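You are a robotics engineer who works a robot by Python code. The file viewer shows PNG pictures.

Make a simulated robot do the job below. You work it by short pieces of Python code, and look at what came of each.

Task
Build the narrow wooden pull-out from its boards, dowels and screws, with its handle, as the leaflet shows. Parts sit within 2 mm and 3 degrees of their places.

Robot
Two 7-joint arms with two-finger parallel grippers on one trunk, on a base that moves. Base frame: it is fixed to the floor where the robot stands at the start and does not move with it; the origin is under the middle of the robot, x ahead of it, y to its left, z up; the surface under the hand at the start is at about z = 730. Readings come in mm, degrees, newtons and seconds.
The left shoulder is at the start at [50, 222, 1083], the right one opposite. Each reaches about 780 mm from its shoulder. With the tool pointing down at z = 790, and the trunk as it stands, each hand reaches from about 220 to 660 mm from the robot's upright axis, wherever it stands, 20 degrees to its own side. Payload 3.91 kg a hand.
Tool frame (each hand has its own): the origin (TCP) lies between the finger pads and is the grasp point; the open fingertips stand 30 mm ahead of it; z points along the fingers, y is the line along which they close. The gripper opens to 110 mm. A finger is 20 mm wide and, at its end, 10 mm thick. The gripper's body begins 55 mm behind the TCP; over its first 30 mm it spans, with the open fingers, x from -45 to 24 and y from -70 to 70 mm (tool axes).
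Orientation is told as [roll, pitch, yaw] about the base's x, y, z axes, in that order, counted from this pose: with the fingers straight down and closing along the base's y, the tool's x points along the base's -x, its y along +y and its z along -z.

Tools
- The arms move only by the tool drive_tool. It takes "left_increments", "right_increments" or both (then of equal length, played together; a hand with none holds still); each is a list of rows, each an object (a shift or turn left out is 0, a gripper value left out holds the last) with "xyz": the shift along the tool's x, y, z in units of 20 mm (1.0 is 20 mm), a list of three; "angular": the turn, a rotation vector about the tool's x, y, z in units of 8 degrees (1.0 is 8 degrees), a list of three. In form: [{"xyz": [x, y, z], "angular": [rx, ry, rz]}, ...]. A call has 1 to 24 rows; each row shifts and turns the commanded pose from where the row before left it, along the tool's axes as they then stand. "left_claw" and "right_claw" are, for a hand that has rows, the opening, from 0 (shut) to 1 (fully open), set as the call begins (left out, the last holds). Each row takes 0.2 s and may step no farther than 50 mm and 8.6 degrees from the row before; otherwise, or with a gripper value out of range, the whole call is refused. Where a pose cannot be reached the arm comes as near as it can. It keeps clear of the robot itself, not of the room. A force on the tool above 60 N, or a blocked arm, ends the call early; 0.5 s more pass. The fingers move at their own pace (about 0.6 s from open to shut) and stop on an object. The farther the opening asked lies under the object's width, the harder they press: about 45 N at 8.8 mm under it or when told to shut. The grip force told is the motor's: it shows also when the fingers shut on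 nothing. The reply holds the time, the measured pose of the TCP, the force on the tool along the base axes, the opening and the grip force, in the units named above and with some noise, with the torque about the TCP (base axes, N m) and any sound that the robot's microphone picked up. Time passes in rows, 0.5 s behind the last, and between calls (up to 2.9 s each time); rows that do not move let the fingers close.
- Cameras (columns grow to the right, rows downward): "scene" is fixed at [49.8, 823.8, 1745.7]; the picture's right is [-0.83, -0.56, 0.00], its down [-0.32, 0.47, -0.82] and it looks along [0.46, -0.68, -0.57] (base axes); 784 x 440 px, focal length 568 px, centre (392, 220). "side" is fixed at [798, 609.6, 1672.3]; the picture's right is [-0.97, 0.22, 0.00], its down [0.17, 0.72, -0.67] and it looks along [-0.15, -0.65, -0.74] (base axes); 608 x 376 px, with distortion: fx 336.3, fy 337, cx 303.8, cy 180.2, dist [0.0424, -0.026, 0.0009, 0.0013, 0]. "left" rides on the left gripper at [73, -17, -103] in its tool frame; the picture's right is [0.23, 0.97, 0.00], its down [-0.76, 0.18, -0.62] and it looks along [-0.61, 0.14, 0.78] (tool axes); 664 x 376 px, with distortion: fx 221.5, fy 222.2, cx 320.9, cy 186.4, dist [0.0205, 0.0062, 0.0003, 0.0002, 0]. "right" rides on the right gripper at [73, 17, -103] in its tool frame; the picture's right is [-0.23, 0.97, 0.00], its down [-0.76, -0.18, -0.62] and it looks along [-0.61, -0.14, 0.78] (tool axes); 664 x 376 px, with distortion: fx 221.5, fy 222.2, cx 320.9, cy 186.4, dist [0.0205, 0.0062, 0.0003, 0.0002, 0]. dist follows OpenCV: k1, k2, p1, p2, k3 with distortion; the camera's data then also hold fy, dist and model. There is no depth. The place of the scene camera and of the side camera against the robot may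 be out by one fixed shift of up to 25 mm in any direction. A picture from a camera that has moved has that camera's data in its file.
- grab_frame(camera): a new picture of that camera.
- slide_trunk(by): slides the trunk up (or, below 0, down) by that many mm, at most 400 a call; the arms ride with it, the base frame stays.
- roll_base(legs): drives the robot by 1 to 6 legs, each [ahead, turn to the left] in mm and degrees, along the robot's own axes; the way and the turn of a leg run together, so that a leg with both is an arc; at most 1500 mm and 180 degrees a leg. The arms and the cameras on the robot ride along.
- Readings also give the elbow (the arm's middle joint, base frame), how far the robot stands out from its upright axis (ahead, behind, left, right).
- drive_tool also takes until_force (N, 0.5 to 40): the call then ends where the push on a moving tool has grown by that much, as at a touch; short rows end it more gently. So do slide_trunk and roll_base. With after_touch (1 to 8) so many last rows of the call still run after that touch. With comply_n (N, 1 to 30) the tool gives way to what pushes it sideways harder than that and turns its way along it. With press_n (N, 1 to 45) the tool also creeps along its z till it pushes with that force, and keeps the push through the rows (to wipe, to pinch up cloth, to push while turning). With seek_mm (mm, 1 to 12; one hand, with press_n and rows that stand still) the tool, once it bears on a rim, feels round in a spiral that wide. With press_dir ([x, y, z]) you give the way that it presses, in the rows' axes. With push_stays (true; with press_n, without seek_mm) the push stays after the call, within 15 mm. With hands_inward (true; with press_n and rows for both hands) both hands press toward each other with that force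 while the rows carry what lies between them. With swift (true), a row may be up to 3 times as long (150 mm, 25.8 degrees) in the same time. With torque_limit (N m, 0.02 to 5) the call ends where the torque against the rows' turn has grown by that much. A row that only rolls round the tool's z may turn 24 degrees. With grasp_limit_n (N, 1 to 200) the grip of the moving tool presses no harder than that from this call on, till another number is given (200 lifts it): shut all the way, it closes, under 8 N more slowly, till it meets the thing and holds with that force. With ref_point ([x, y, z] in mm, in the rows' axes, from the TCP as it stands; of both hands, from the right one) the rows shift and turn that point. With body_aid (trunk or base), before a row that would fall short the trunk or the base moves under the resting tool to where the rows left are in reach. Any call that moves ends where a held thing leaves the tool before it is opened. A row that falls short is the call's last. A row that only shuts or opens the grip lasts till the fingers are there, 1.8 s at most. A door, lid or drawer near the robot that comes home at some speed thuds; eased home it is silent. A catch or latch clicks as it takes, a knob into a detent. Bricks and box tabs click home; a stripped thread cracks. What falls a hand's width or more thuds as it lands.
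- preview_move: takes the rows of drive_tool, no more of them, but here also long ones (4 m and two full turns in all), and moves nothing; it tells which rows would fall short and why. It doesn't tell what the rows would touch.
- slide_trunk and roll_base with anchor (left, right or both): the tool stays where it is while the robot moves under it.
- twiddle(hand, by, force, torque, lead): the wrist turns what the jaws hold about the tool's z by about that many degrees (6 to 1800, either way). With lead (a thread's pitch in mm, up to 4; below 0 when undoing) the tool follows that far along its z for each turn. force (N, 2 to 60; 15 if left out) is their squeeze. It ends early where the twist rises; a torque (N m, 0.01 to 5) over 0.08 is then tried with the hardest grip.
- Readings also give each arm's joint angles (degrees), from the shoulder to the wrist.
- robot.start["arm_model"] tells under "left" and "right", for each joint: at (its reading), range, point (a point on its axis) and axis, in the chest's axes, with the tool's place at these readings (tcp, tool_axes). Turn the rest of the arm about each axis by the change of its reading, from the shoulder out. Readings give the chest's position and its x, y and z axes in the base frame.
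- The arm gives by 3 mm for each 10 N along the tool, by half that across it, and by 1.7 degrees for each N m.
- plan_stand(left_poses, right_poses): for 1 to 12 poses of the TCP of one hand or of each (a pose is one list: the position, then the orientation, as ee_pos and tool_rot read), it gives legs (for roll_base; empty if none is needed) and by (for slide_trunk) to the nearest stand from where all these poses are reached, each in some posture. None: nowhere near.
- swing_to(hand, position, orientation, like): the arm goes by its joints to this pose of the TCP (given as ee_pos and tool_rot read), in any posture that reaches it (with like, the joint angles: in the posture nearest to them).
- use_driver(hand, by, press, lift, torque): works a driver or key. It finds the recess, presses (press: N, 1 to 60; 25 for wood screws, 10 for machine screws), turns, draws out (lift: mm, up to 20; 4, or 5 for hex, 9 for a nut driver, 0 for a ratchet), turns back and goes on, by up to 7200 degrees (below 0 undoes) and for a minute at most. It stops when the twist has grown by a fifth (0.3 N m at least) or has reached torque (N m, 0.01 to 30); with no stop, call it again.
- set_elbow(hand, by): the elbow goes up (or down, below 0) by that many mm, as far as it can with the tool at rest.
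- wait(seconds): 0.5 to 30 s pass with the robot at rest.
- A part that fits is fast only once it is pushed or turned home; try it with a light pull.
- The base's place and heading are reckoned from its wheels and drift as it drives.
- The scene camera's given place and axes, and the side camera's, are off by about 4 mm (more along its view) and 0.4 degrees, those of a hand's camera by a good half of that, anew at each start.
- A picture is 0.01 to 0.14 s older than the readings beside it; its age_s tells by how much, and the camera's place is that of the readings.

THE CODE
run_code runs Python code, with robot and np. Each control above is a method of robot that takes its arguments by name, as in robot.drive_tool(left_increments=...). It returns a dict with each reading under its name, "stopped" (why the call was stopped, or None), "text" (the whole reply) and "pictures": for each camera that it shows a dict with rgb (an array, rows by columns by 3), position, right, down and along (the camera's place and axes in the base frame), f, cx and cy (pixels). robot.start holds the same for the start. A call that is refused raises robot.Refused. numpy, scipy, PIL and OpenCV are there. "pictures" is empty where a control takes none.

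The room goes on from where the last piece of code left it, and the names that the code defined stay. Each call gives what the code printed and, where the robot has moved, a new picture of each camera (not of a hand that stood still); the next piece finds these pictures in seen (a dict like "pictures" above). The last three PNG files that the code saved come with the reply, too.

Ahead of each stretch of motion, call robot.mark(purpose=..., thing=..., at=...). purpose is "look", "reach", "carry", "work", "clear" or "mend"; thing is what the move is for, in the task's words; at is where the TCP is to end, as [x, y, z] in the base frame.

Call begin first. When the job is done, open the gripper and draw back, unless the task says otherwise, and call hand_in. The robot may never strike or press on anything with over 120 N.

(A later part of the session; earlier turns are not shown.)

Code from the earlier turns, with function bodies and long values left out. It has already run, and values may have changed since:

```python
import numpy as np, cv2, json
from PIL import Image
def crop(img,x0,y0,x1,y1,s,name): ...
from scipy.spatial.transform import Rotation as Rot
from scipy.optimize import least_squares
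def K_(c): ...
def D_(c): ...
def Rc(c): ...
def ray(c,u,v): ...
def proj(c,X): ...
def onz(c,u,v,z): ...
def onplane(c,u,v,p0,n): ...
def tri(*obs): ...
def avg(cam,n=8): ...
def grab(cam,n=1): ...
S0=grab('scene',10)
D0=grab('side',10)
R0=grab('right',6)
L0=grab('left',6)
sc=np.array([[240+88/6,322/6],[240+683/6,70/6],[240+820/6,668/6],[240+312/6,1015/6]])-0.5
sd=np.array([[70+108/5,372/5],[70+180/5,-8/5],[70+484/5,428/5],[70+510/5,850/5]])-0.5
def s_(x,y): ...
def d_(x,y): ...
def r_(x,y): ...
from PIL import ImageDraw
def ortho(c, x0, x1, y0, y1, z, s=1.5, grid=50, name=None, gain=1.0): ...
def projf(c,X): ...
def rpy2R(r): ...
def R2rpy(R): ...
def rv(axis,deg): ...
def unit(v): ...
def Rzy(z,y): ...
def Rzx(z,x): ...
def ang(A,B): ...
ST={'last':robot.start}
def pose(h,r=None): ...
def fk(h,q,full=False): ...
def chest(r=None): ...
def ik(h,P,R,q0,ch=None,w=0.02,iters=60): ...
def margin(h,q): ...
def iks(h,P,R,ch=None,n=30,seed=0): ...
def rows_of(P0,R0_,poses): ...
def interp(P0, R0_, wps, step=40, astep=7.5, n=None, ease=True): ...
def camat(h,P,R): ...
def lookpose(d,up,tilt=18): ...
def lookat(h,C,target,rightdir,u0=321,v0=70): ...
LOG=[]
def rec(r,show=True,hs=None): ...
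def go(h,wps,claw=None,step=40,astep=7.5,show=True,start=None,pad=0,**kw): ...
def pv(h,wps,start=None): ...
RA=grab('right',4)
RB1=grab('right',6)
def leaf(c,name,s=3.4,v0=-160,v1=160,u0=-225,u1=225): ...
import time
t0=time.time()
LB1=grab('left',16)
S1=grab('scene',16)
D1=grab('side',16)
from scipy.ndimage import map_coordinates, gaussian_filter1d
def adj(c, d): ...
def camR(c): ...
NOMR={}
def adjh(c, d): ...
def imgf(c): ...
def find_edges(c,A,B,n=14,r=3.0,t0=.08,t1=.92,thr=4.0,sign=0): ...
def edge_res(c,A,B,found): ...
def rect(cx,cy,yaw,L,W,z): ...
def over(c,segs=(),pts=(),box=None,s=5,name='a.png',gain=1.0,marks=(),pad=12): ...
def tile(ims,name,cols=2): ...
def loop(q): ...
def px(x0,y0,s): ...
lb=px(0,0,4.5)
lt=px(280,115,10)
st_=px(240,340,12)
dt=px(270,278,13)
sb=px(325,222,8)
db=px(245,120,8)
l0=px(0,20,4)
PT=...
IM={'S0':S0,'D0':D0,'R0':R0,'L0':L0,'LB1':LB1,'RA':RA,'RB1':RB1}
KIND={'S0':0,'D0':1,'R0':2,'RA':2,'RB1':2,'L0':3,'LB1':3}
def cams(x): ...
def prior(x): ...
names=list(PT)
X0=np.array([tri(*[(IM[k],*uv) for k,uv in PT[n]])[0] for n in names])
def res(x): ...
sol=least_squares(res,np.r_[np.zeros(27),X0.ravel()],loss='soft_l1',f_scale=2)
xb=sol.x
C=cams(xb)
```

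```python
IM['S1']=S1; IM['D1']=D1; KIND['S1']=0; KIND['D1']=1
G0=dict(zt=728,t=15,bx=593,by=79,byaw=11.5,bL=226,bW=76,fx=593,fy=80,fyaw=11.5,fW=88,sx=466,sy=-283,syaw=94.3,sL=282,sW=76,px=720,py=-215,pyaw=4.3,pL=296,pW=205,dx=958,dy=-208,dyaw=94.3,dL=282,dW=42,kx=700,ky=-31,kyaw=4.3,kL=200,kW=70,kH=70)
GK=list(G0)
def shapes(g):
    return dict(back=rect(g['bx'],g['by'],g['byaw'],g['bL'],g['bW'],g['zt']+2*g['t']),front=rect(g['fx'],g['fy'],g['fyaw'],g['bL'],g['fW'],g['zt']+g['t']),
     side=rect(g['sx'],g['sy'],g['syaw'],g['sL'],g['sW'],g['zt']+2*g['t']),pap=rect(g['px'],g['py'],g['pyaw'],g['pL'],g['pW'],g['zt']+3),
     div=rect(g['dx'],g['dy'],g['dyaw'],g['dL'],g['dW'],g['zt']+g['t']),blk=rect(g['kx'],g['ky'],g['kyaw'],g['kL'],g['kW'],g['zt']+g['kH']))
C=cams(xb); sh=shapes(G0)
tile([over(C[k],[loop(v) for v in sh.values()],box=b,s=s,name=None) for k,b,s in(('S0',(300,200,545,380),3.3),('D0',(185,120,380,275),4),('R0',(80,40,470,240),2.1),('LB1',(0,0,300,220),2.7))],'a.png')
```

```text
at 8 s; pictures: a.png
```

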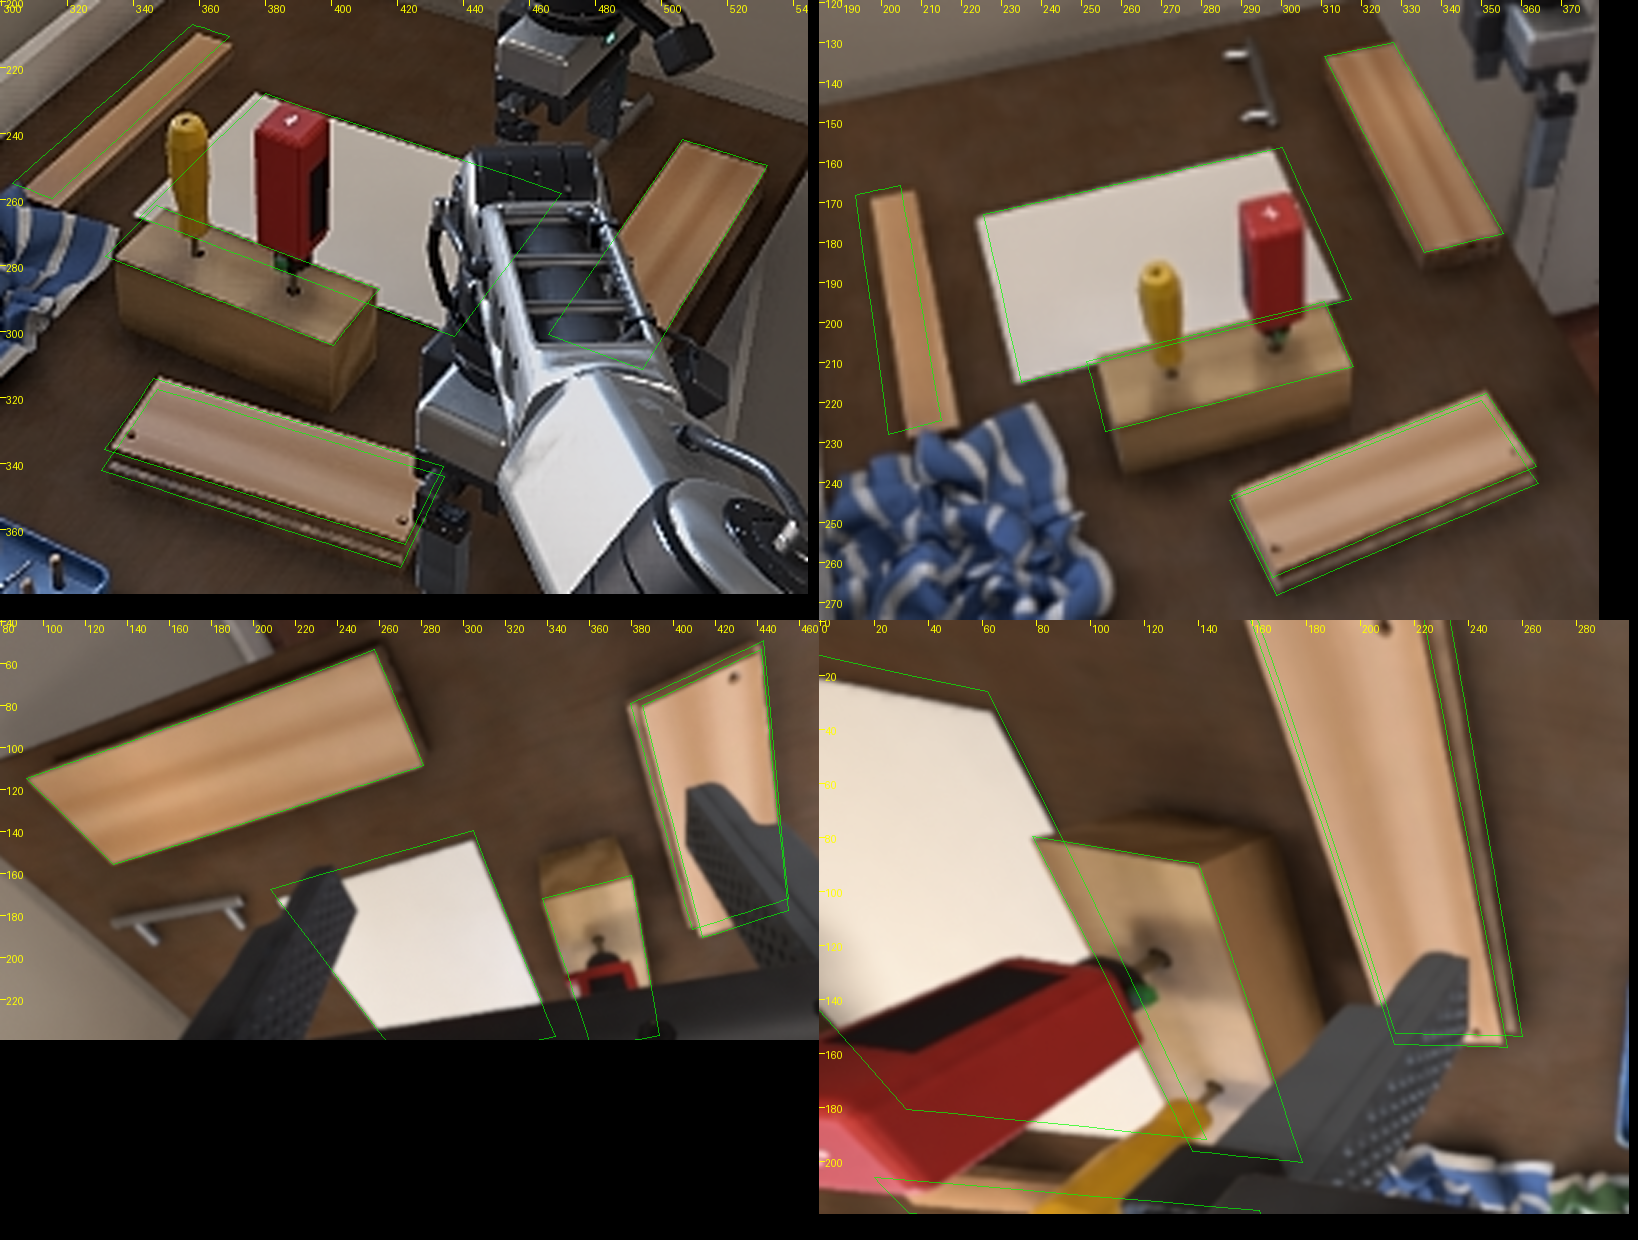

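```python
G0.update(px=727,py=-214,dx=947,dy=-208,by=77,fy=77,kL=196,kx=698)
A_=(.08,.92)
ED=[('S0','back',0,A_),('S0','back',3,A_),('S0','back',2,(.25,.92)),('S0','side',3,None),('S0','side',1,A_),('S0','side',0,(.35,.92)),('S0','side',2,(.08,.5)),('S0','pap',2,(.3,.62)),('S0','pap',3,(.08,.45)),('S0','div',0,(.15,.92)),('S0','div',2,(.08,.85)),('S0','div',1,(.25,.75)),('S0','blk',0,A_),('S0','blk',1,A_),('S0','blk',3,A_),
 ('S1','pap',1,(.45,.92)),('S1','pap',2,(.05,.55)),
 ('D0','back',0,A_),('D0','back',1,A_),('D0','back',2,A_),('D0','back',3,A_),('D0','side',0,A_),('D0','side',1,A_),('D0','side',2,A_),('D0','side',3,A_),('D0','pap',2,A_),('D0','pap',3,A_),('D0','pap',1,(.1,.4)),('D0','pap',0,(.05,.2)),('D0','div',0,A_),('D0','div',2,(.08,.85)),('D0','div',1,(.25,.75)),('D0','blk',0,A_),('D0','blk',1,A_),('D0','blk',3,A_),
 ('R0','side',0,A_),('R0','side',1,A_),('R0','side',2,A_),('R0','side',3,A_),('R0','pap',0,(.4,.95)),('R0','pap',1,(.05,.65)),('R0','pap',2,(.4,.65)),('R0','back',1,A_),('R0','back',0,(.55,.95)),('R0','back',2,(.05,.35)),('R0','back',3,(.08,.35)),('R0','blk',1,A_),('R0','blk',0,(.45,.92)),('R0','blk',2,(.08,.5)),
 ('L0','side',0,(.05,.35)),('L0','side',2,(.6,.95)),('L0','side',3,A_),('L0','pap',1,(.05,.9)),('L0','pap',2,(.1,.9)),('L0','pap',0,(.75,.95)),
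 ('LB1','back',0,(.05,.85)),('LB1','back',2,(.15,.7)),('LB1','back',3,(.8,.95)),('LB1','pap',1,(.05,.4)),('LB1','pap',0,(.82,.97)),('LB1','pap',3,(.55,.85)),('LB1','blk',1,A_),('LB1','blk',0,(.35,.95)),('LB1','blk',2,(.05,.25))]
ED=[e for e in ED if e[3]]
def unpack(x): return cams(x[:27]),dict(zip(GK,x[27:27+len(GK)])),x[27+len(GK):].reshape(-1,3)
x=np.r_[xb[:27],[G0[k] for k in GK],xb[27:]]
for rr in(3.5,2.5,2):
    C,g,Xs=unpack(x); sh=shapes(g)
    FD=[find_edges(C[k],sh[n][i],sh[n][(i+1)%4],n=max(3,int(12*(t[1]-t[0]))),r=rr,t0=t[0],t1=t[1]) for k,n,i,t in ED]
    def res(x,split=False):
        C,g,Xs=unpack(x); sh=shapes(g)
        e=[edge_res(C[k],sh[n][i],sh[n][(i+1)%4],f) for (k,n,i,t),f in zip(ED,FD)]
        if split: return e
        return np.r_[np.concatenate(e)/.5,np.concatenate([(projf(C[k],Xs[i])[0]-uv)/.4 for i,n in enumerate(names) for k,uv in PT[n]]),prior(x),(g['t']-15)/2,[(g[k]-G0[k])/20 for k in GK]]
    x=least_squares(res,x,loss='soft_l1',f_scale=1.5).x
C,g,Xs=unpack(x); print({k:round(v,1) for k,v in g.items()}); print(x[:3],x[3:27].reshape(4,6))
print([(k,n,i,round(float(np.mean(e)),2)) for (k,n,i,t),e in zip(ED,res(x,True)) if len(e) and abs(np.mean(e))>.3])
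PTX=dict(zip(names,Xs)); print(PTX); XB=x.copy(); GEO=g
```

```text
{'zt': np.float64(728.4), 't': np.float64(14.3), 'bx': np.float64(595.0), 'by': np.float64(74.3), 'byaw': np.float64(11.1), 'bL': np.float64(224.1), 'bW': np.float64(77.0), 'fx': np.float64(593.0), 'fy': np.float64(77.0), 'fyaw': np.float64(11.5), 'fW': np.float64(88.0), 'sx': np.float64(467.0), 'sy': np.float64(-286.7), 'syaw': np.float64(93.9), 'sL': np.float64(283.3), 'sW': np.float64(76.4), 'px': np.float64(730.3), 'py': np.float64(-217.4), 'pyaw': np.float64(4.9), 'pL': np.float64(294.4), 'pW': np.float64(203.6), 'dx': np.float64(947.7), 'dy': np.float64(-205.0), 'dyaw': np.float64(94.5), 'dL': np.float64(280.5), 'dW': np.float64(40.8), 'kx': np.float64(699.0), 'ky': np.float64(-35.4), 'kyaw': np.float64(3.5), 'kL': np.float64(192.7), 'kW': np.float64(71.5), 'kH': np.float64(70.2)}
[ -4.3    6.29 -12.27] [[ 2.01  1.88  0.74 -0.   -0.36 -0.11]
 [-2.21 -1.6  -1.22 -0.02 -0.21 -0.54]
 [-1.28  1.01  2.69 -0.26 -0.37  0.16]
 [ 2.46 -0.82 -0.68 -0.27 -0.49  0.16]]
[('S0', 'back', 3, -0.33), ('D0', 'back', 1, 0.34), ('D0', 'back', 3, 0.78), ('L0', 'pap', 0, 0.5), ('LB1', 'pap', 3, 0.33)]
{'dw1': array([660.16, 235.21, 762.23]), 'dw2': array([662.73, 260.87, 762.11]), 'dw3': array([636.67, 284.17, 761.83]), 'dw4': array([664.56, 298.64, 761.97]), 'dw5': array([701.53, 283.09, 762.89]), 'dw6': array([716.32, 237.05, 763.  ]), 'ms1': array([697.12, 317.82, 759.52]), 'ms2': array([758.5 , 250.99, 758.42]), 'bk_h1': array([488.64,  75.38, 756.83]), 'bk_h2': array([691.41, 115.86, 757.79]), 'bk_c1': array([693.81, 135.4 , 760.78]), 'bk_c2': array([710.52,  59.07, 756.89]), 'blk1': array([601.57,  -6.55, 796.8 ]), 'blk2': array([605.52, -76.12, 797.71]), 'pap1': array([ 574.78, -129.49,  729.8 ]), 'pap2': array([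 885.51, -306.7 ,  732.04]), 'sd1': array([ 494.22, -142.96,  756.27]), 'sd2': array([ 418.85, -146.78,  758.04]), 'sd3': array([ 513.82, -424.01,  756.35]), 'sd4': array([ 440.06, -429.37,  756.39]), 'lf0': array([1061.22,  -77.65, 1301.1 ]), 'lf1': array([1093.48, -499.88, 1299.25])}
at 8 s; pictures: none, as the robot has not moved
```

```python
def fx(c,k):  # corrected fixed camera
    i=0 if k=='scene' else 1; d=XB[3+6*i:9+6*i].copy(); d[:3]+=XB[:3]; return adj(c,d)
Sc,Dc=fx(S1,'scene'),fx(D1,'side')
def boxsegs(x0,x1,y0,y1,z0,z1):
    a=np.array([[x0,y0],[x1,y0],[x1,y1],[x0,y1]],float); lo=np.c_[a,np.full(4,z0)]; hi=np.c_[a,np.full(4,z1)]
    return [loop(lo),loop(hi)]+[np.array([lo[i],hi[i]]) for i in range(4)]
i1=over(Sc,box=(430,40,700,440),s=2.6,name=None); i2=over(fx(D0,'side'),box=(370,0,608,340),s=3,name=None); i3=over(Dc,box=(350,0,608,340),s=3,name=None)
tile([i1,i3],'a.png')
def fingers(p,R,w):
    out=[]
    for s in(1,-1):
        q=np.array([[10,s*w/2,-20],[10,s*w/2,30],[-10,s*w/2,30],[-10,s*w/2,-20]]); out.append(p+q@R.T)
        out.append(p+np.array([[10,s*w/2,30],[10,s*(w/2+10),30],[10,s*(w/2+10),10]])@R.T)
    return out
def nomQ(h):
    s=1 if h=='right' else -1; a=np.radians(13.1)*s; t=np.radians(38.5)
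    al=np.array([-np.sin(t)*np.cos(a),-np.sin(t)*np.sin(a),np.cos(t)]); ri=np.array([-np.sin(a),np.cos(a),0]); return np.stack([ri,np.cross(al,ri),al],1)
TQ={h:nomQ(h) for h in('left','right')}; TT={'right':np.array([73,17,-103.]),'left':np.array([73,-17,-103.])}
def tcp_of(h,c):
    R=camR(c)@TQ[h].T; return np.array(c['position'])-R@TT[h],R
for h,c in(('right',R0),('left',L0)):
    p,R=tcp_of(h,c); print(p,R2rpy(R))
ims=[]
for h,c in(('right',RB1),('left',LB1)):
    p,R=tcp_of(h,c); ims+= [over(c,fingers(p,R,110),box=b,s=6,name=None,gain=1.5) for b in((160,110,270,230),(385,110,495,230))]
tile(ims,'b.png')
```

```text
[461.61 -68.47 998.7 ] [ 0.03 -0.01 -0.02]
[ 333.11  226.58 1008.36] [ 0.08 -0.02  0.11]
at 8 s; pictures: a.png, b.png
```

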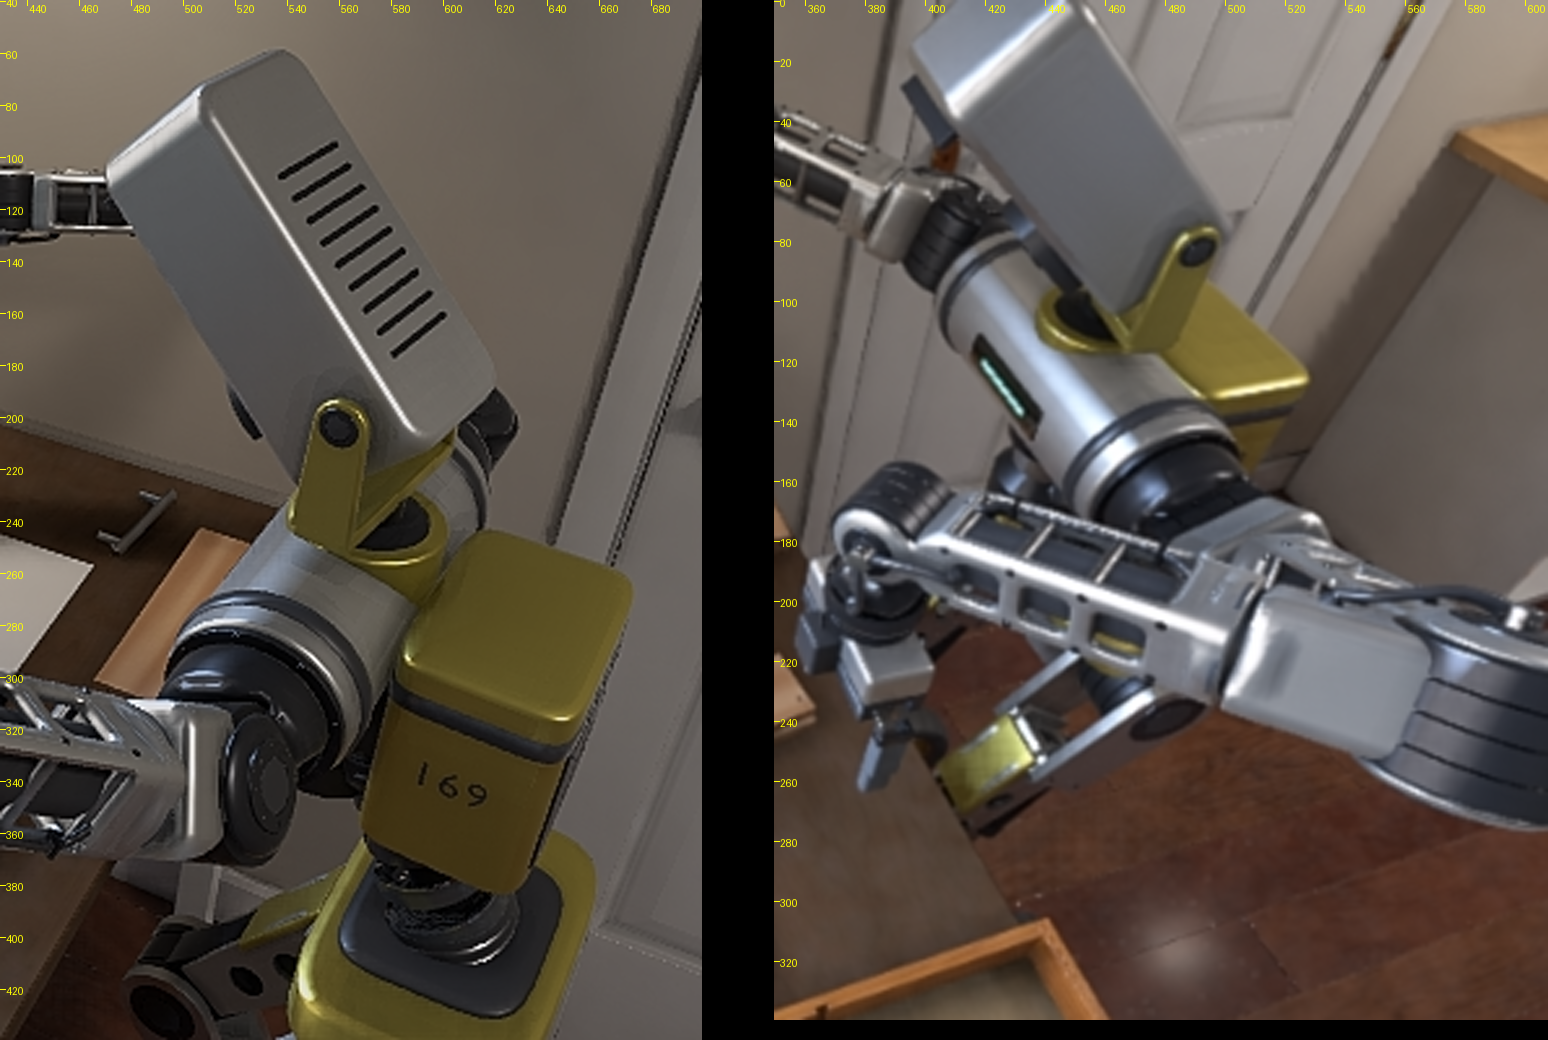

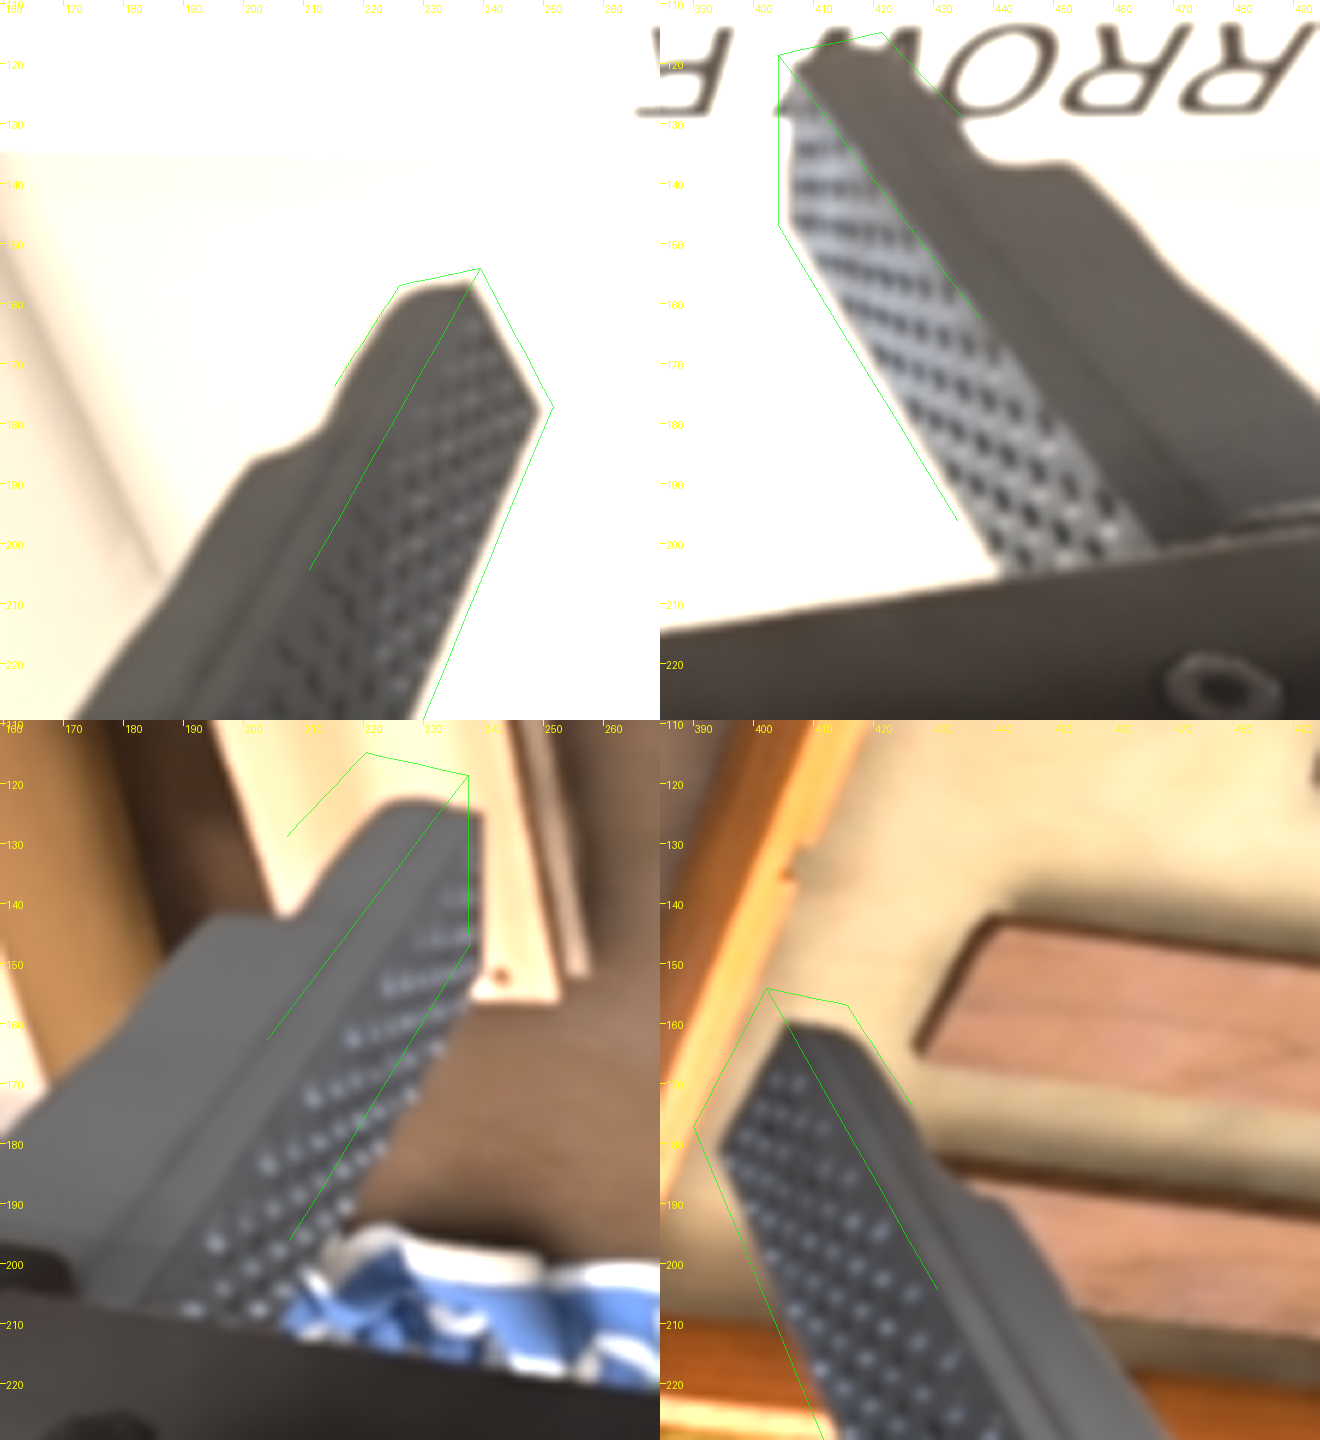

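```python
ims=[]
for c,pts in((RB1,[(156,272),(219,262),(393,237),(478,225),(323,352),(110,311),(553,263),(497,199)]),(LB1,[(176,233),(257,243),(425,267),(486,276),(388,360),(106,271),(535,317),(158,206)])):
    for u,v in pts: ims.append(over(c,box=(u-14,v-12,u+14,v+12),s=12,name=None,gain=2.5 if v<300 else 1.2))
tile(ims,'a.png',4)
Sx,Dx=Sc,Dc
print('head tip',tri((Sx,472,106),(Dx,411,38)),'yoke',tri((Sx,559,203),(Dx,490,83)),'pack',tri((Sx,586,290),(Dx,501,134)))
print('pelvis',onplane(fx(D0,'side'),516,213,[0,130,0],[0,1,0]),onplane(fx(D0,'side'),537,225,[0,170,0],[0,1,0]),'knee',onplane(fx(D0,'side'),439,283,[0,170,0],[0,1,0]),'wheel',onplane(fx(D0,'side'),464,313,[0,190,0],[0,1,0]))
```

```text
head tip (array([ 436.85,   28.76, 1353.17]), [0.7, 0.7]) yoke (array([ 252.14,   77.19, 1254.49]), [0.5, 0.5]) pack (array([ 179.04,  101.41, 1124.12]), [5.3, 5.3])
pelvis [-24.9  130.   770.12] [-88.54 170.   737.94] knee [161.26 170.   437.96] wheel [-77.65 190.    51.02]
at 8 s; pictures: a.png
```

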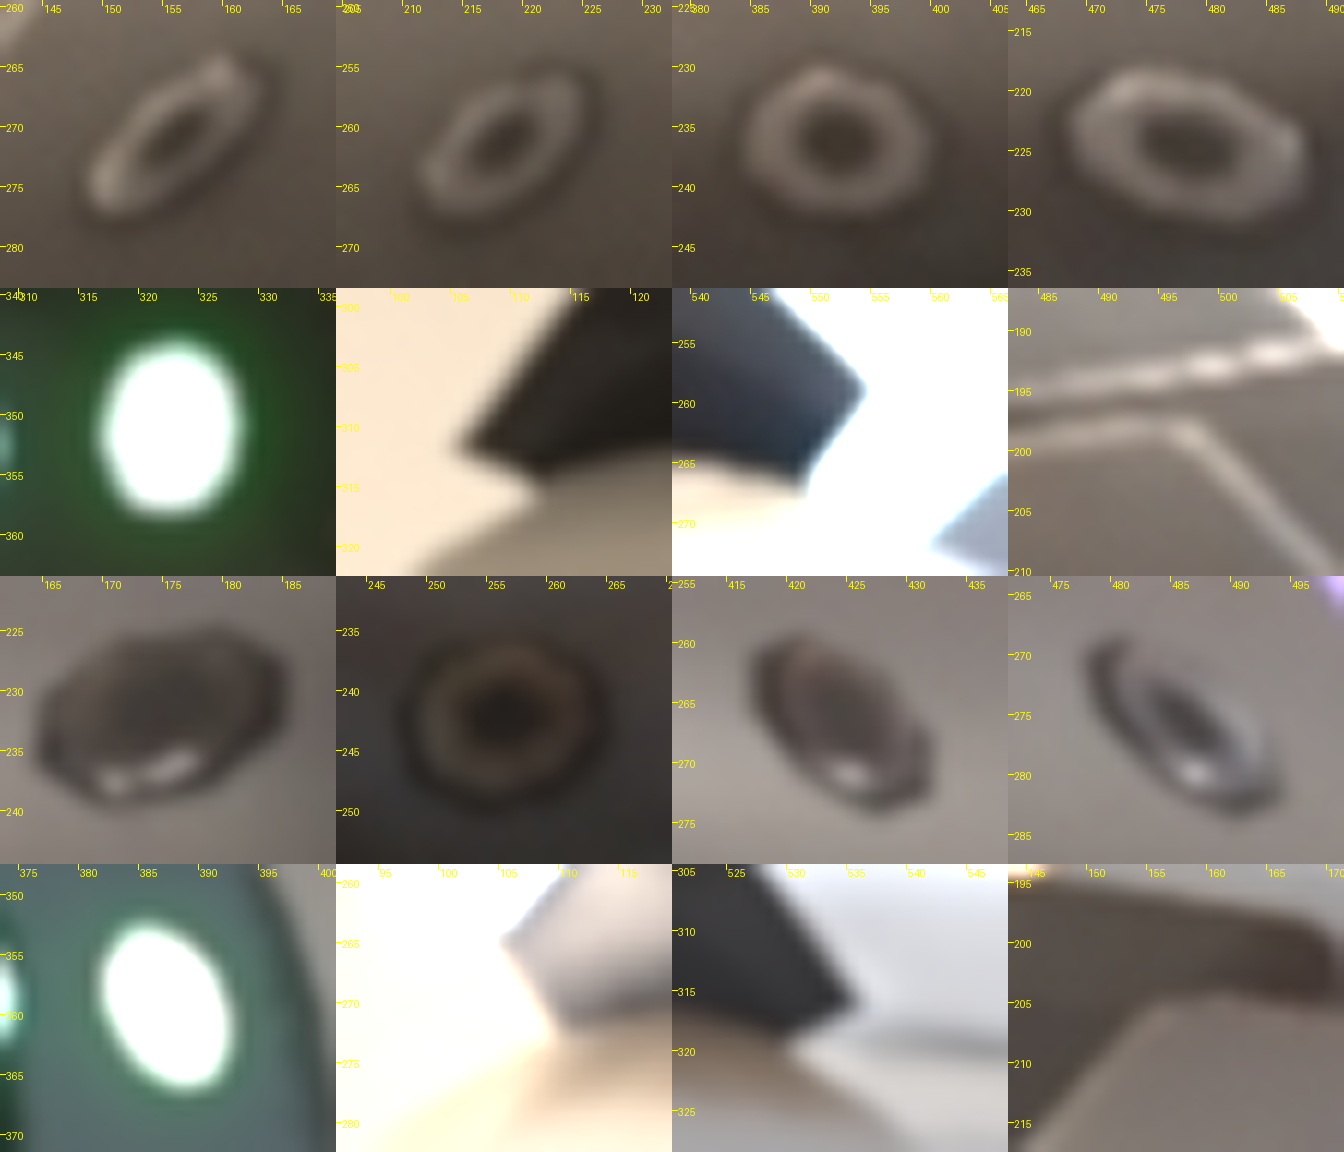

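```python
GP={'right':[(156.0,271.4),(218.3,261.6),(392.25,236.4),(478.5,224.7),(322.75,351.3),(105.0,311.6),(555.5,259.0)],
    'left':[(175.1,232.25),(256.3,242.25),(425.1,266.3),(486.4,275.9),(387.3,359.7),(104.5,264.9),(536.4,316.1)]}
def toolcam(h,d=None):
    c=dict(R0 if h=='right' else L0); c.pop('rgbf',None); c['position']=TT[h].copy(); c['right'],c['down'],c['along']=TQ[h].T
    return adjh(c,d) if d is not None else c
def gpts(b): # x,z,y1,y2, led xyz, corner x,y,z
    return np.array([[b[0],-b[2],b[1]],[b[0],-b[3],b[1]],[b[0],b[3],b[1]],[b[0],b[2],b[1]],b[4:7],[b[7],-b[8],b[9]],[b[7],b[8],b[9]]])
def fedges(w,hw=10,zt=30):
    E=[]
    for s in(1,-1):
        E+=[(np.array([-hw,s*w/2,-22.]),np.array([-hw,s*w/2,zt-2])),(np.array([-hw+1,s*w/2,zt]),np.array([hw-1,s*w/2,zt])),(np.array([hw,s*w/2,zt]),np.array([hw,s*(w/2+6),zt]))]
    return E
FIM=[('right',R0),('right',RA),('right',RB1),('left',L0),('left',LB1)]
def fcam(h,c,d):
    t=toolcam(h,d); t['rgb']=c['rgb']; t['rgbf']=imgf(c); return t
b0=np.array([24,-62,55,25,30,10,-85,24,70,-68.])
def hres(d,b): return np.concatenate([((projf(toolcam(h,d[h]),gpts(b))-np.array(GP[h]))/np.array([.25]*5+[.6]*2)[:,None]).ravel() for h in GP])
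tips={'right':[((249.7,178.2),(-10,-55,30)),((406,146),(-10,55,30))],'left':[((239.3,152),(-10,-55,30)),((394,181.3),(-10,55,30))]}
def r1(y):
    d={'right':y[:6],'left':y[6:12]}
    return np.r_[hres(d,y[12:]),np.concatenate([(projf(toolcam(h,d[h]),X)[0]-uv)/.7 for h in tips for uv,X in tips[h]]),y[:12]/np.tile([1.5]*3+[.25]*3,2),(y[12:]-b0)/20]
s1=least_squares(r1,np.r_[np.zeros(12),b0]); print(s1.x,s1.fun[:36])
y=s1.x
z=np.r_[XB,y[12:],10,30,0,0.3]; z[15:21]=y[:6]; z[21:27]=y[6:12]; NX=len(XB)
for rr in(2.5,2):
    C,g,Xs=unpack(z[:NX]); sh=shapes(g)
    FD=[find_edges(C[k],sh[n][i],sh[n][(i+1)%4],n=max(3,int(12*(t[1]-t[0]))),r=rr,t0=t[0],t1=t[1]) for k,n,i,t in ED]
    dd={'right':z[15:21],'left':z[21:27]}
    FF=[[find_edges(fcam(h,c,dd[h]),A,B,n=6,r=rr,t0=.15,t1=.85,thr=8) for A,B in fedges(110+z[-2],z[-4],z[-3])] for h,c in FIM]
    def res2(z,split=False):
        x=z[:NX]; C,g,Xs=unpack(x); sh=shapes(g); dd={'right':z[15:21],'left':z[21:27]}
        e=[edge_res(C[k],sh[n][i],sh[n][(i+1)%4],f)+0 for (k,n,i,t),f in zip(ED,FD)]
        TC={h:toolcam(h,dd[h]) for h in dd}
        f=[[edge_res(TC[h],A,B,ff) for (A,B),ff in zip(fedges(110+z[-2],z[-4],z[-3]),F)] for (h,c),F in zip(FIM,FF)]
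        if split: return f
        return np.r_[np.concatenate(e)/.7,np.concatenate([np.concatenate(a) for a in f])/.7,hres(dd,z[NX:NX+10]),np.concatenate([(projf(C[k],Xs[i])[0]-uv)/.5 for i,n in enumerate(names) for k,uv in PT[n]]),prior(x),(g['t']-15)/1,[(g[k]-G0[k])/20 for k in GK],(z[NX:NX+10]-b0)/20,(z[-4]-10)/.4,(z[-3]-30)/.5,z[-2]/.6,z[-1]]
    z=least_squares(res2,z,loss='soft_l1',f_scale=1.5).x
print(z[:3],z[3:27].reshape(4,6),z[NX:]); C,g,Xs=unpack(z[:NX]); print({k:round(float(v),1) for k,v in g.items()})
for (h,c),f in zip(FIM,res2(z,True)): print(h,[round(float(a.mean()),2) if len(a) else None for a in f])
```

```text
[  0.61  -0.57   3.3   -0.07  -0.19   0.06  -1.24  -2.36   1.14   0.23  -0.27   0.17  22.8  -63.45  44.7   24.56  23.74   6.33 -86.8   22.07  53.56 -73.28] [-0.2  -0.82 -0.07  0.27  0.75  0.2  -0.66  0.03  0.01  0.21  0.23  0.81  0.04 -0.84 -0.55 -1.51  0.57  1.81 -0.17  0.85 -0.01 -0.83  0.02 -0.23  0.09  0.22
  0.08  0.01  0.78 -0.74 -0.04  0.94  1.07 -0.58 -0.81 -0.31]
[ -3.18  -3.64 -13.44] [[ 1.82  0.42  0.34  0.24 -0.36  0.05]
 [-1.97 -0.57 -0.84  0.3  -0.03 -0.64]
 [ 0.93 -1.88  2.14 -0.69 -0.31  0.19]
 [-1.46 -3.96  0.01 -0.6  -0.22  0.04]] [ 23.11 -63.36  45.66  25.1   23.98   6.56 -87.08  22.78  54.43 -73.54   9.35  28.67   0.01   0.  ]
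{'zt': 730.4, 't': 15.0, 'bx': 593.7, 'by': 74.6, 'byaw': 11.0, 'bL': 222.6, 'bW': 75.9, 'fx': 593.0, 'fy': 77.0, 'fyaw': 11.5, 'fW': 88.0, 'sx': 466.6, 'sy': -281.2, 'syaw': 94.0, 'sL': 280.2, 'sW': 75.5, 'px': 728.5, 'py': -214.2, 'pyaw': 4.8, 'pL': 291.2, 'pW': 201.5, 'dx': 943.5, 'dy': -200.3, 'dyaw': 94.4, 'dL': 278.1, 'dW': 40.5, 'kx': 696.9, 'ky': -33.3, 'kyaw': 3.4, 'kL': 191.2, 'kW': 70.2, 'kH': 71.3}
right [-0.11, -0.01, 0.31, -0.09, -0.22, 0.25]
right [0.13, -0.1, 0.36, -0.16, -0.13, 0.0]
right [-0.17, -0.33, -0.41, -0.14, -0.13, 0.02]
left [-0.12, 0.08, -0.08, 0.03, None, None]
left [-0.27, 0.04, -0.08, -0.89, 0.23, 0.07]
at 8 s; pictures: none, as the robot has not moved
```

```python
XB=z[:NX].copy(); HC={'right':XB[15:21].copy(),'left':XB[21:27].copy()}; GEO=g; PTX=dict(zip(names,Xs)); ZT=730.0
def rec(r,show=True,hs=None):
    ST['last']=r; e={k:v for k,v in r.items() if k!='pictures'}; ST['cam']={}
    for h in('left','right'):
        if h in r['pictures']: ST['cam'][h]=r['pictures'][h]; e[h+'_true']=tcp_of(h,r['pictures'][h])
    LOG.append(e)
    if show:
        s='t=%.1f stopped=%s'%(r['t'],r['stopped'])
        for h in (hs or ('left','right')):
            p,R=tp(h)
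            s+='\n  %s p=%s rpy=%s F=%s T=%s w=%.1f g=%.1f q=%s el=%s'%(h[0].upper(),p.round(1),R2rpy(R).round(1),r[h+'_ft_force'],r[h+'_ft_torque'],r[h+'_grip_width'],r[h+'_grasp_force'],[int(round(v)) for v in r[h+'_joint angles']],[int(v) for v in r[h+'_elbow']])
        known=('t:','left_','right_','trunk travel','robot x','stands out','chest ','left joints allow','right joints allow')
        ex=[l for l in r['text'].split('\n') if l.strip() and not l.startswith(known)]
        if ex: s+='\n  | '+' | '.join(ex)
        print(s)
    return r
ST['cam']={}
def tp(h):
    if h not in ST['cam']: ST['cam'][h]=robot.grab_frame(camera=h)['pictures'][h]
    return tcp_of(h,ST['cam'][h])
pose=lambda h,r=None: tp(h)
def hc(h,n=4):
    c=grab(h,n); ST['cam'][h]=c; o=adjh(c,HC[h]); o['raw']={k:c[k] for k in('position','right','down','along')}; o['h']=h; o['tcp']=tcp_of(h,c); o['w']=ST['last'][h+'_grip_width']; return o
def fc(k,n=6): return fx(grab(k,n),k)
def go2(L=None,R=None,lc=None,rc=None,step=40,astep=7.5,show=True,pad=0,**kw):
    W={h:w for h,w in(('left',L),('right',R)) if w is not None}; S={h:tp(h) for h in W}
    n=max(len(interp(*S[h],W[h],step,astep)) for h in W)
    rows={h:rows_of(*S[h],interp(*S[h],W[h],step,astep,n=n))+[{'xyz':[0,0,0]}]*pad for h in W}; n+=pad
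    k=int(np.ceil(n/np.ceil(n/24)))
    for i in range(0,n,k):
        a={h+'_increments':rows[h][i:i+k] for h in W}
        if lc is not None: a['left_claw']=lc
        if rc is not None: a['right_claw']=rc
        r=robot.drive_tool(**a,**kw); last=i+k>=n or r['stopped']
        rec(r,show and bool(last),list(W))
        if r['stopped']: break
    if show:
        for h in W: p,Rr=tp(h); print('  err',h,W[h][-1][0]-p,round(ang(Rr,W[h][-1][1]),2))
    return r
def go(h,wps,claw=None,**kw):
    return go2(L=wps,lc=claw,**kw) if h=='left' else go2(R=wps,rc=claw,**kw)
def mark(purpose,thing,at): robot.mark(purpose=purpose,thing=thing,at=[round(float(v),1) for v in at])
def down(yaw): return rpy2R([0,0,yaw])
def sim(h,wps,ch=None,q=None,start=None):
    q=np.array(ST['last'][h+'_joint angles'] if q is None else q,float); P0,R0_=start or tp(h); worst=0;els=[];mm=999
    for P_,R_ in interp(P0,R0_,wps,30,6):
        q,e,a,pts=ik(h,P_,R_,q,ch); worst=max(worst,e); els.append(pts[3]); mm=min(mm,margin(h,q).min())
    els=np.array(els); print('  sim',h,'q',q.round(),'err',round(worst,1),'minmargin',round(mm),'elbow',els[-1].round(),'y',els[:,1].min().round(),els[:,1].max().round(),'zmin',els[:,2].min().round()); return q
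Sc,Dc=fx(S0,'scene'),fx(D0,'side')
print('shelf',tri((Sc,290.3,172.8),(Dc,175,173.5)),onz(Sc,380.3,112,1003), 'under',tri((Sc,290.5,178),(Dc,175.3,177.5)))
print('edge',[onz(Dc,*p,ZT).round(1) for p in((322.5,119.5),(367,198),(430,306))], 'frame',tri((Sc,218,381),(Dc,280.5,362)))
# poses after the arc, taken back to the present stand
B1=np.array([200+79.1,1.3+10.4,0]); Q1=rv([0,0,1],15); B0=np.array([200,1.3,0])
pre=lambda p,R:(B0+Q1.T@(np.array(p,float)-B1),Q1.T@R)
Rdv=rv([-0.077,1,0],-7)@down(-85.6); print(Rdv[:,2])
WR=[(np.array([800,-330,1000.]),rv([0,1,0],-45)@down(-50)),pre([885,-205,835],Rdv)]
WL=[pre([560,85,900],down(11))]
print(WR[-1][0],WL[-1][0]); print(pv('right',WR)); print(pv('left',WL)); sim('right',WR); sim('left',WL)
```

```text
shelf (array([ 980.4 ,  -69.15, 1004.49]), [0.8, 0.8]) [1008.09 -505.66 1003.  ] under (array([984.5 , -71.68, 986.78]), [0.5, 0.5])
edge [array([ 431.6, -534.7,  730. ]), array([399.1, -70.1, 730. ]), array([367.8, 328.6, 730. ])] frame (array([795.02, 384.26, 784.04]), [1.0, 1.0])
[ 0.12  0.01 -0.99]
[ 729.17 -364.83  835.  ] [490.3  -0.6 900. ]
every row is in reach
left hand would fall short: row 1 (row 1: joint 1, 2 at its end (1 is at the shoulder); short by 97.0 mm and 1.0 degrees; another posture of the arm reaches the last pose; with body_aid the robot looks for a place from which the rows are in reach)
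  sim right q [  91.   55. -104.   78.  -91.   72.  -55.] err 0.0 minmargin 16 elbow [ 439. -452. 1083.] y -468.0 -437.0 zmin 1083.0
  sim left q [-64. 145.  69. 134. 101. -58.  89.] err 60.9 minmargin 2 elbow [ 481.  379. 1189.] y 379.0 430.0 zmin 1189.0
at 8 s; pictures: scene, side
```

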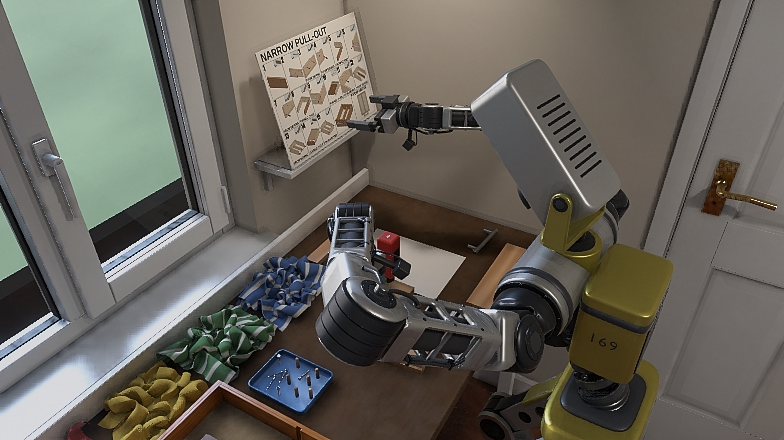

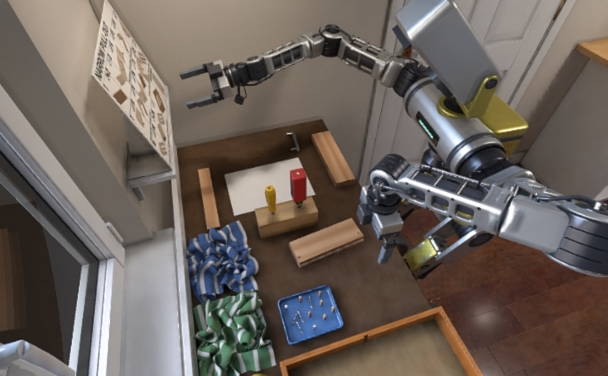

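```python
for P_,yw in(([560,85,900],11),([520,130,930],0)):
    print(P_)
    for m,q,el in iks('left',np.array(P_,float),down(yw),n=50): print('   ',round(m),q.round(),el.round())
```

```text
[560, 85, 900]
    27 [ 115.   28. -116.  117.  104.  -69.   92.] [ 499.  349. 1189.]
    18 [ 127.   21. -129.  117.  -66.   56.  -93.] [ 484.  318. 1243.]
    16 [ 80.  32. -78. 117.  86. -99.  95.] [ 509.  366. 1044.]
    15 [ 130.   19. -132.  117.  117.  -53.   85.] [ 479.  307. 1255.]
    15 [ 79.  32. -77. 117. -95. 100. -85.] [ 509.  365. 1040.]
    10 [ 133.   16. -137.  117.  123.  -49.   82.] [ 471.  291. 1272.]
    10 [  75.   31.  -72.  117.   83. -105.   94.] [ 507.  360. 1019.]
    9 [ 73.  30. -71. 117. -98. 106. -86.] [ 507.  358. 1013.]
    8 [  72.   30.  -69.  117.   81. -107.   94.] [ 506.  357. 1008.]
    6 [  70.   29.  -67.  117.   80. -109.   93.] [505. 353. 998.]
    4 [ 138.   10. -143.  117.  132.  -43.   75.] [ 458.  263. 1293.]
    3 [  67.   28.  -63.  117. -102.  112.  -87.] [503. 348. 985.]
    2 [  66.   28.  -63.  117. -103.  113.  -87.] [502. 347. 982.]
[520, 130, 930]
    15 [ 133.   34. -128.  129.  -67.   62. -103.] [ 445.  377. 1249.]
    15 [ 87.  43. -79. 129. -86.  99. -94.] [ 481.  413. 1076.]
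    15 [ 87.  43. -79. 129. -86.  98. -94.] [ 480.  413. 1077.]
    15 [ 122.   40. -116.  129.  107.  -72.   81.] [ 459.  400. 1203.]
    15 [ 94.  44. -86. 129.  96. -93.  86.] [ 478.  415. 1100.]
    12 [ 82.  42. -73. 129. -88. 103. -94.] [ 482.  409. 1055.]
    12 [ 139.   29. -135.  129.  118.  -55.   73.] [ 434.  357. 1277.]
    6 [  74.   40.  -65.  129.   90. -109.   86.] [ 483.  401. 1026.]
    5 [ 146.   23. -142.  129.  126.  -48.   67.] [ 420.  327. 1306.]
    4 [  72.   39.  -62.  129.   89. -111.   86.] [ 483.  397. 1016.]
    3 [-50. 144.  56. 129. 111. -65.  79.] [ 449.  385. 1235.]
    3 [  71.   38.  -61.  129.   88. -112.   86.] [ 483.  395. 1012.]
    3 [  70.   38.  -61.  129.   88. -112.   86.] [ 483.  395. 1011.]
    2 [ 70.  38. -60. 129. -92. 113. -94.] [ 483.  394. 1008.]
    2 [ -49.  145.   54.  129.  -68.   63. -102.] [ 447.  381. 1242.]
    2 [-49. 145.  54. 129. 112. -63.  78.] [ 447.  381. 1242.]
    2 [-64. 139.  70. 129. 104. -77.  83.] [ 464.  407. 1181.]
    2 [ -49.  145.   54.  129.  -68.   63. -102.] [ 447.  381. 1242.]
    2 [ -49.  145.   54.  129.  -68.   63. -102.] [ 447.  381. 1242.]
    2 [-49. 145.  54. 129. 112. -63.  78.] [ 447.  381. 1242.]
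    2 [ -49.  145.   54.  129.  -68.   63. -102.] [ 447.  381. 1242.]
    2 [ -49.  145.   54.  129.  -68.   63. -102.] [ 447.  381. 1242.]
    2 [-49. 145.  54. 129. 112. -63.  78.] [ 447.  381. 1242.]
at 8 s; pictures: none, as the robot has not moved
```

```python
def swingsim(h,q1,ch=None):
    cp,cR=ch or chest(); q0=np.array(ST['last'][h+'_joint angles'])
    for s in np.linspace(0,1,9):
        P_,T,pts,ax=fk(h,q0+(q1-q0)*s,True); print('   ',(cR@P_+cp).round(),(cR@T[:,2]).round(2),'elbow',(cR@pts[3]+cp).round(),'wrist',(cR@pts[5]+cp).round())
PL=pre([545,85,915],down(11)); print(PL[0],R2rpy(PL[1]))
q1,e,a,pts=ik('left',*PL,[105,35,-105,120,100,-80,90]); print(q1,e); swingsim('left',q1)
```

```text
[475.81   3.28 915.  ] [ 0.  0. -4.]
[106.33  14.75 -99.03 122.62 100.98 -77.66 101.36] 0.0016890455727156708
    [ 534.  228. 1007.] [ 0.  0. -1.] elbow [ 354.  447. 1251.] wrist [ 533.  228. 1197.]
    [ 535.  288. 1009.] [ 0.08 -0.14 -0.99] elbow [ 292.  491. 1209.] wrist [ 520.  315. 1197.]
    [534. 305. 990.] [ 0.13 -0.33 -0.94] elbow [ 263.  516. 1141.] wrist [ 509.  367. 1168.]
    [541. 275. 967.] [ 0.12 -0.51 -0.85] elbow [ 277.  520. 1068.] wrist [ 518.  372. 1128.]
    [550. 207. 957.] [ 0.04 -0.65 -0.76] elbow [ 328.  504. 1016.] wrist [ 542.  329. 1102.]
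    [544. 122. 961.] [-0.09 -0.67 -0.74] elbow [400. 467. 999.] wrist [ 561.  250. 1101.]
    [517.  47. 962.] [-0.2  -0.56 -0.8 ] elbow [ 471.  415. 1024.] wrist [ 554.  154. 1115.]
    [484.   3. 946.] [-0.18 -0.32 -0.93] elbow [ 520.  351. 1085.] wrist [ 519.   65. 1122.]
    [476.   3. 915.] [ 0.  0. -1.] elbow [ 532.  281. 1163.] wrist [ 476.    3. 1105.]
at 8 s; pictures: none, as the robot has not moved
```

```python
mark('reach','divider board',[943,-200,762])
go('right',WR,claw=0.72)
r=rec(robot.roll_base(legs=[[80,15]])); print(r['robot x, y, heading'],r['chest position'])
RD1=hc('right'); LD1=hc('left')
sh=shapes(GEO)
over(RD1,[loop(v) for v in sh.values()],box=(0,0,664,260),s=2.2,name='a.png')
```

```text
t=12.3 stopped=None
  R p=[ 728.2 -366.6  834.4] rpy=[   6.7   -0.1 -100.7] F=[-0.3, 0.7, -0.5] T=[0.01, 0.0, -0.02] w=78.9 g=0.1 q=[91, 55, -104, 79, -91, 72, -55] el=[436, -452, 1083]
  err right [0.95 1.73 0.59] 0.39
t=16.5 stopped=stopped in leg 1: the robot was blocked (the scanner: something stands in the base's way); the commanded pose is now the measured one
  L p=[ 542.4  296.2 1007.5] rpy=[-0.  -0.1 11.9] F=[-0.1, 0.2, -0.2] T=[0.0, -0.04, 0.03] w=109.9 g=0.1 q=[-28, 129, 42, 125, 122, -77, 54] el=[322, 471, 1252]
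  R p=[ 853.5 -245.3  834.8] rpy=[  6.6  -0.1 -89.1] F=[-0.2, -0.2, -1.0] T=[-0.01, 0.0, 0.01] w=78.9 g=0.0 q=[91, 55, -104, 79, -91, 72, -55] el=[587, -392, 1084]
  | stops so far: 1 | stopped in leg 1: the robot was blocked (the scanner: something stands in the base's way); the commanded pose is now the measured one
[263.0, 8.3, 11.7] [263.9, 6.1, 1084.7]
at 16 s; pictures: scene, right, left, side, a.png
```

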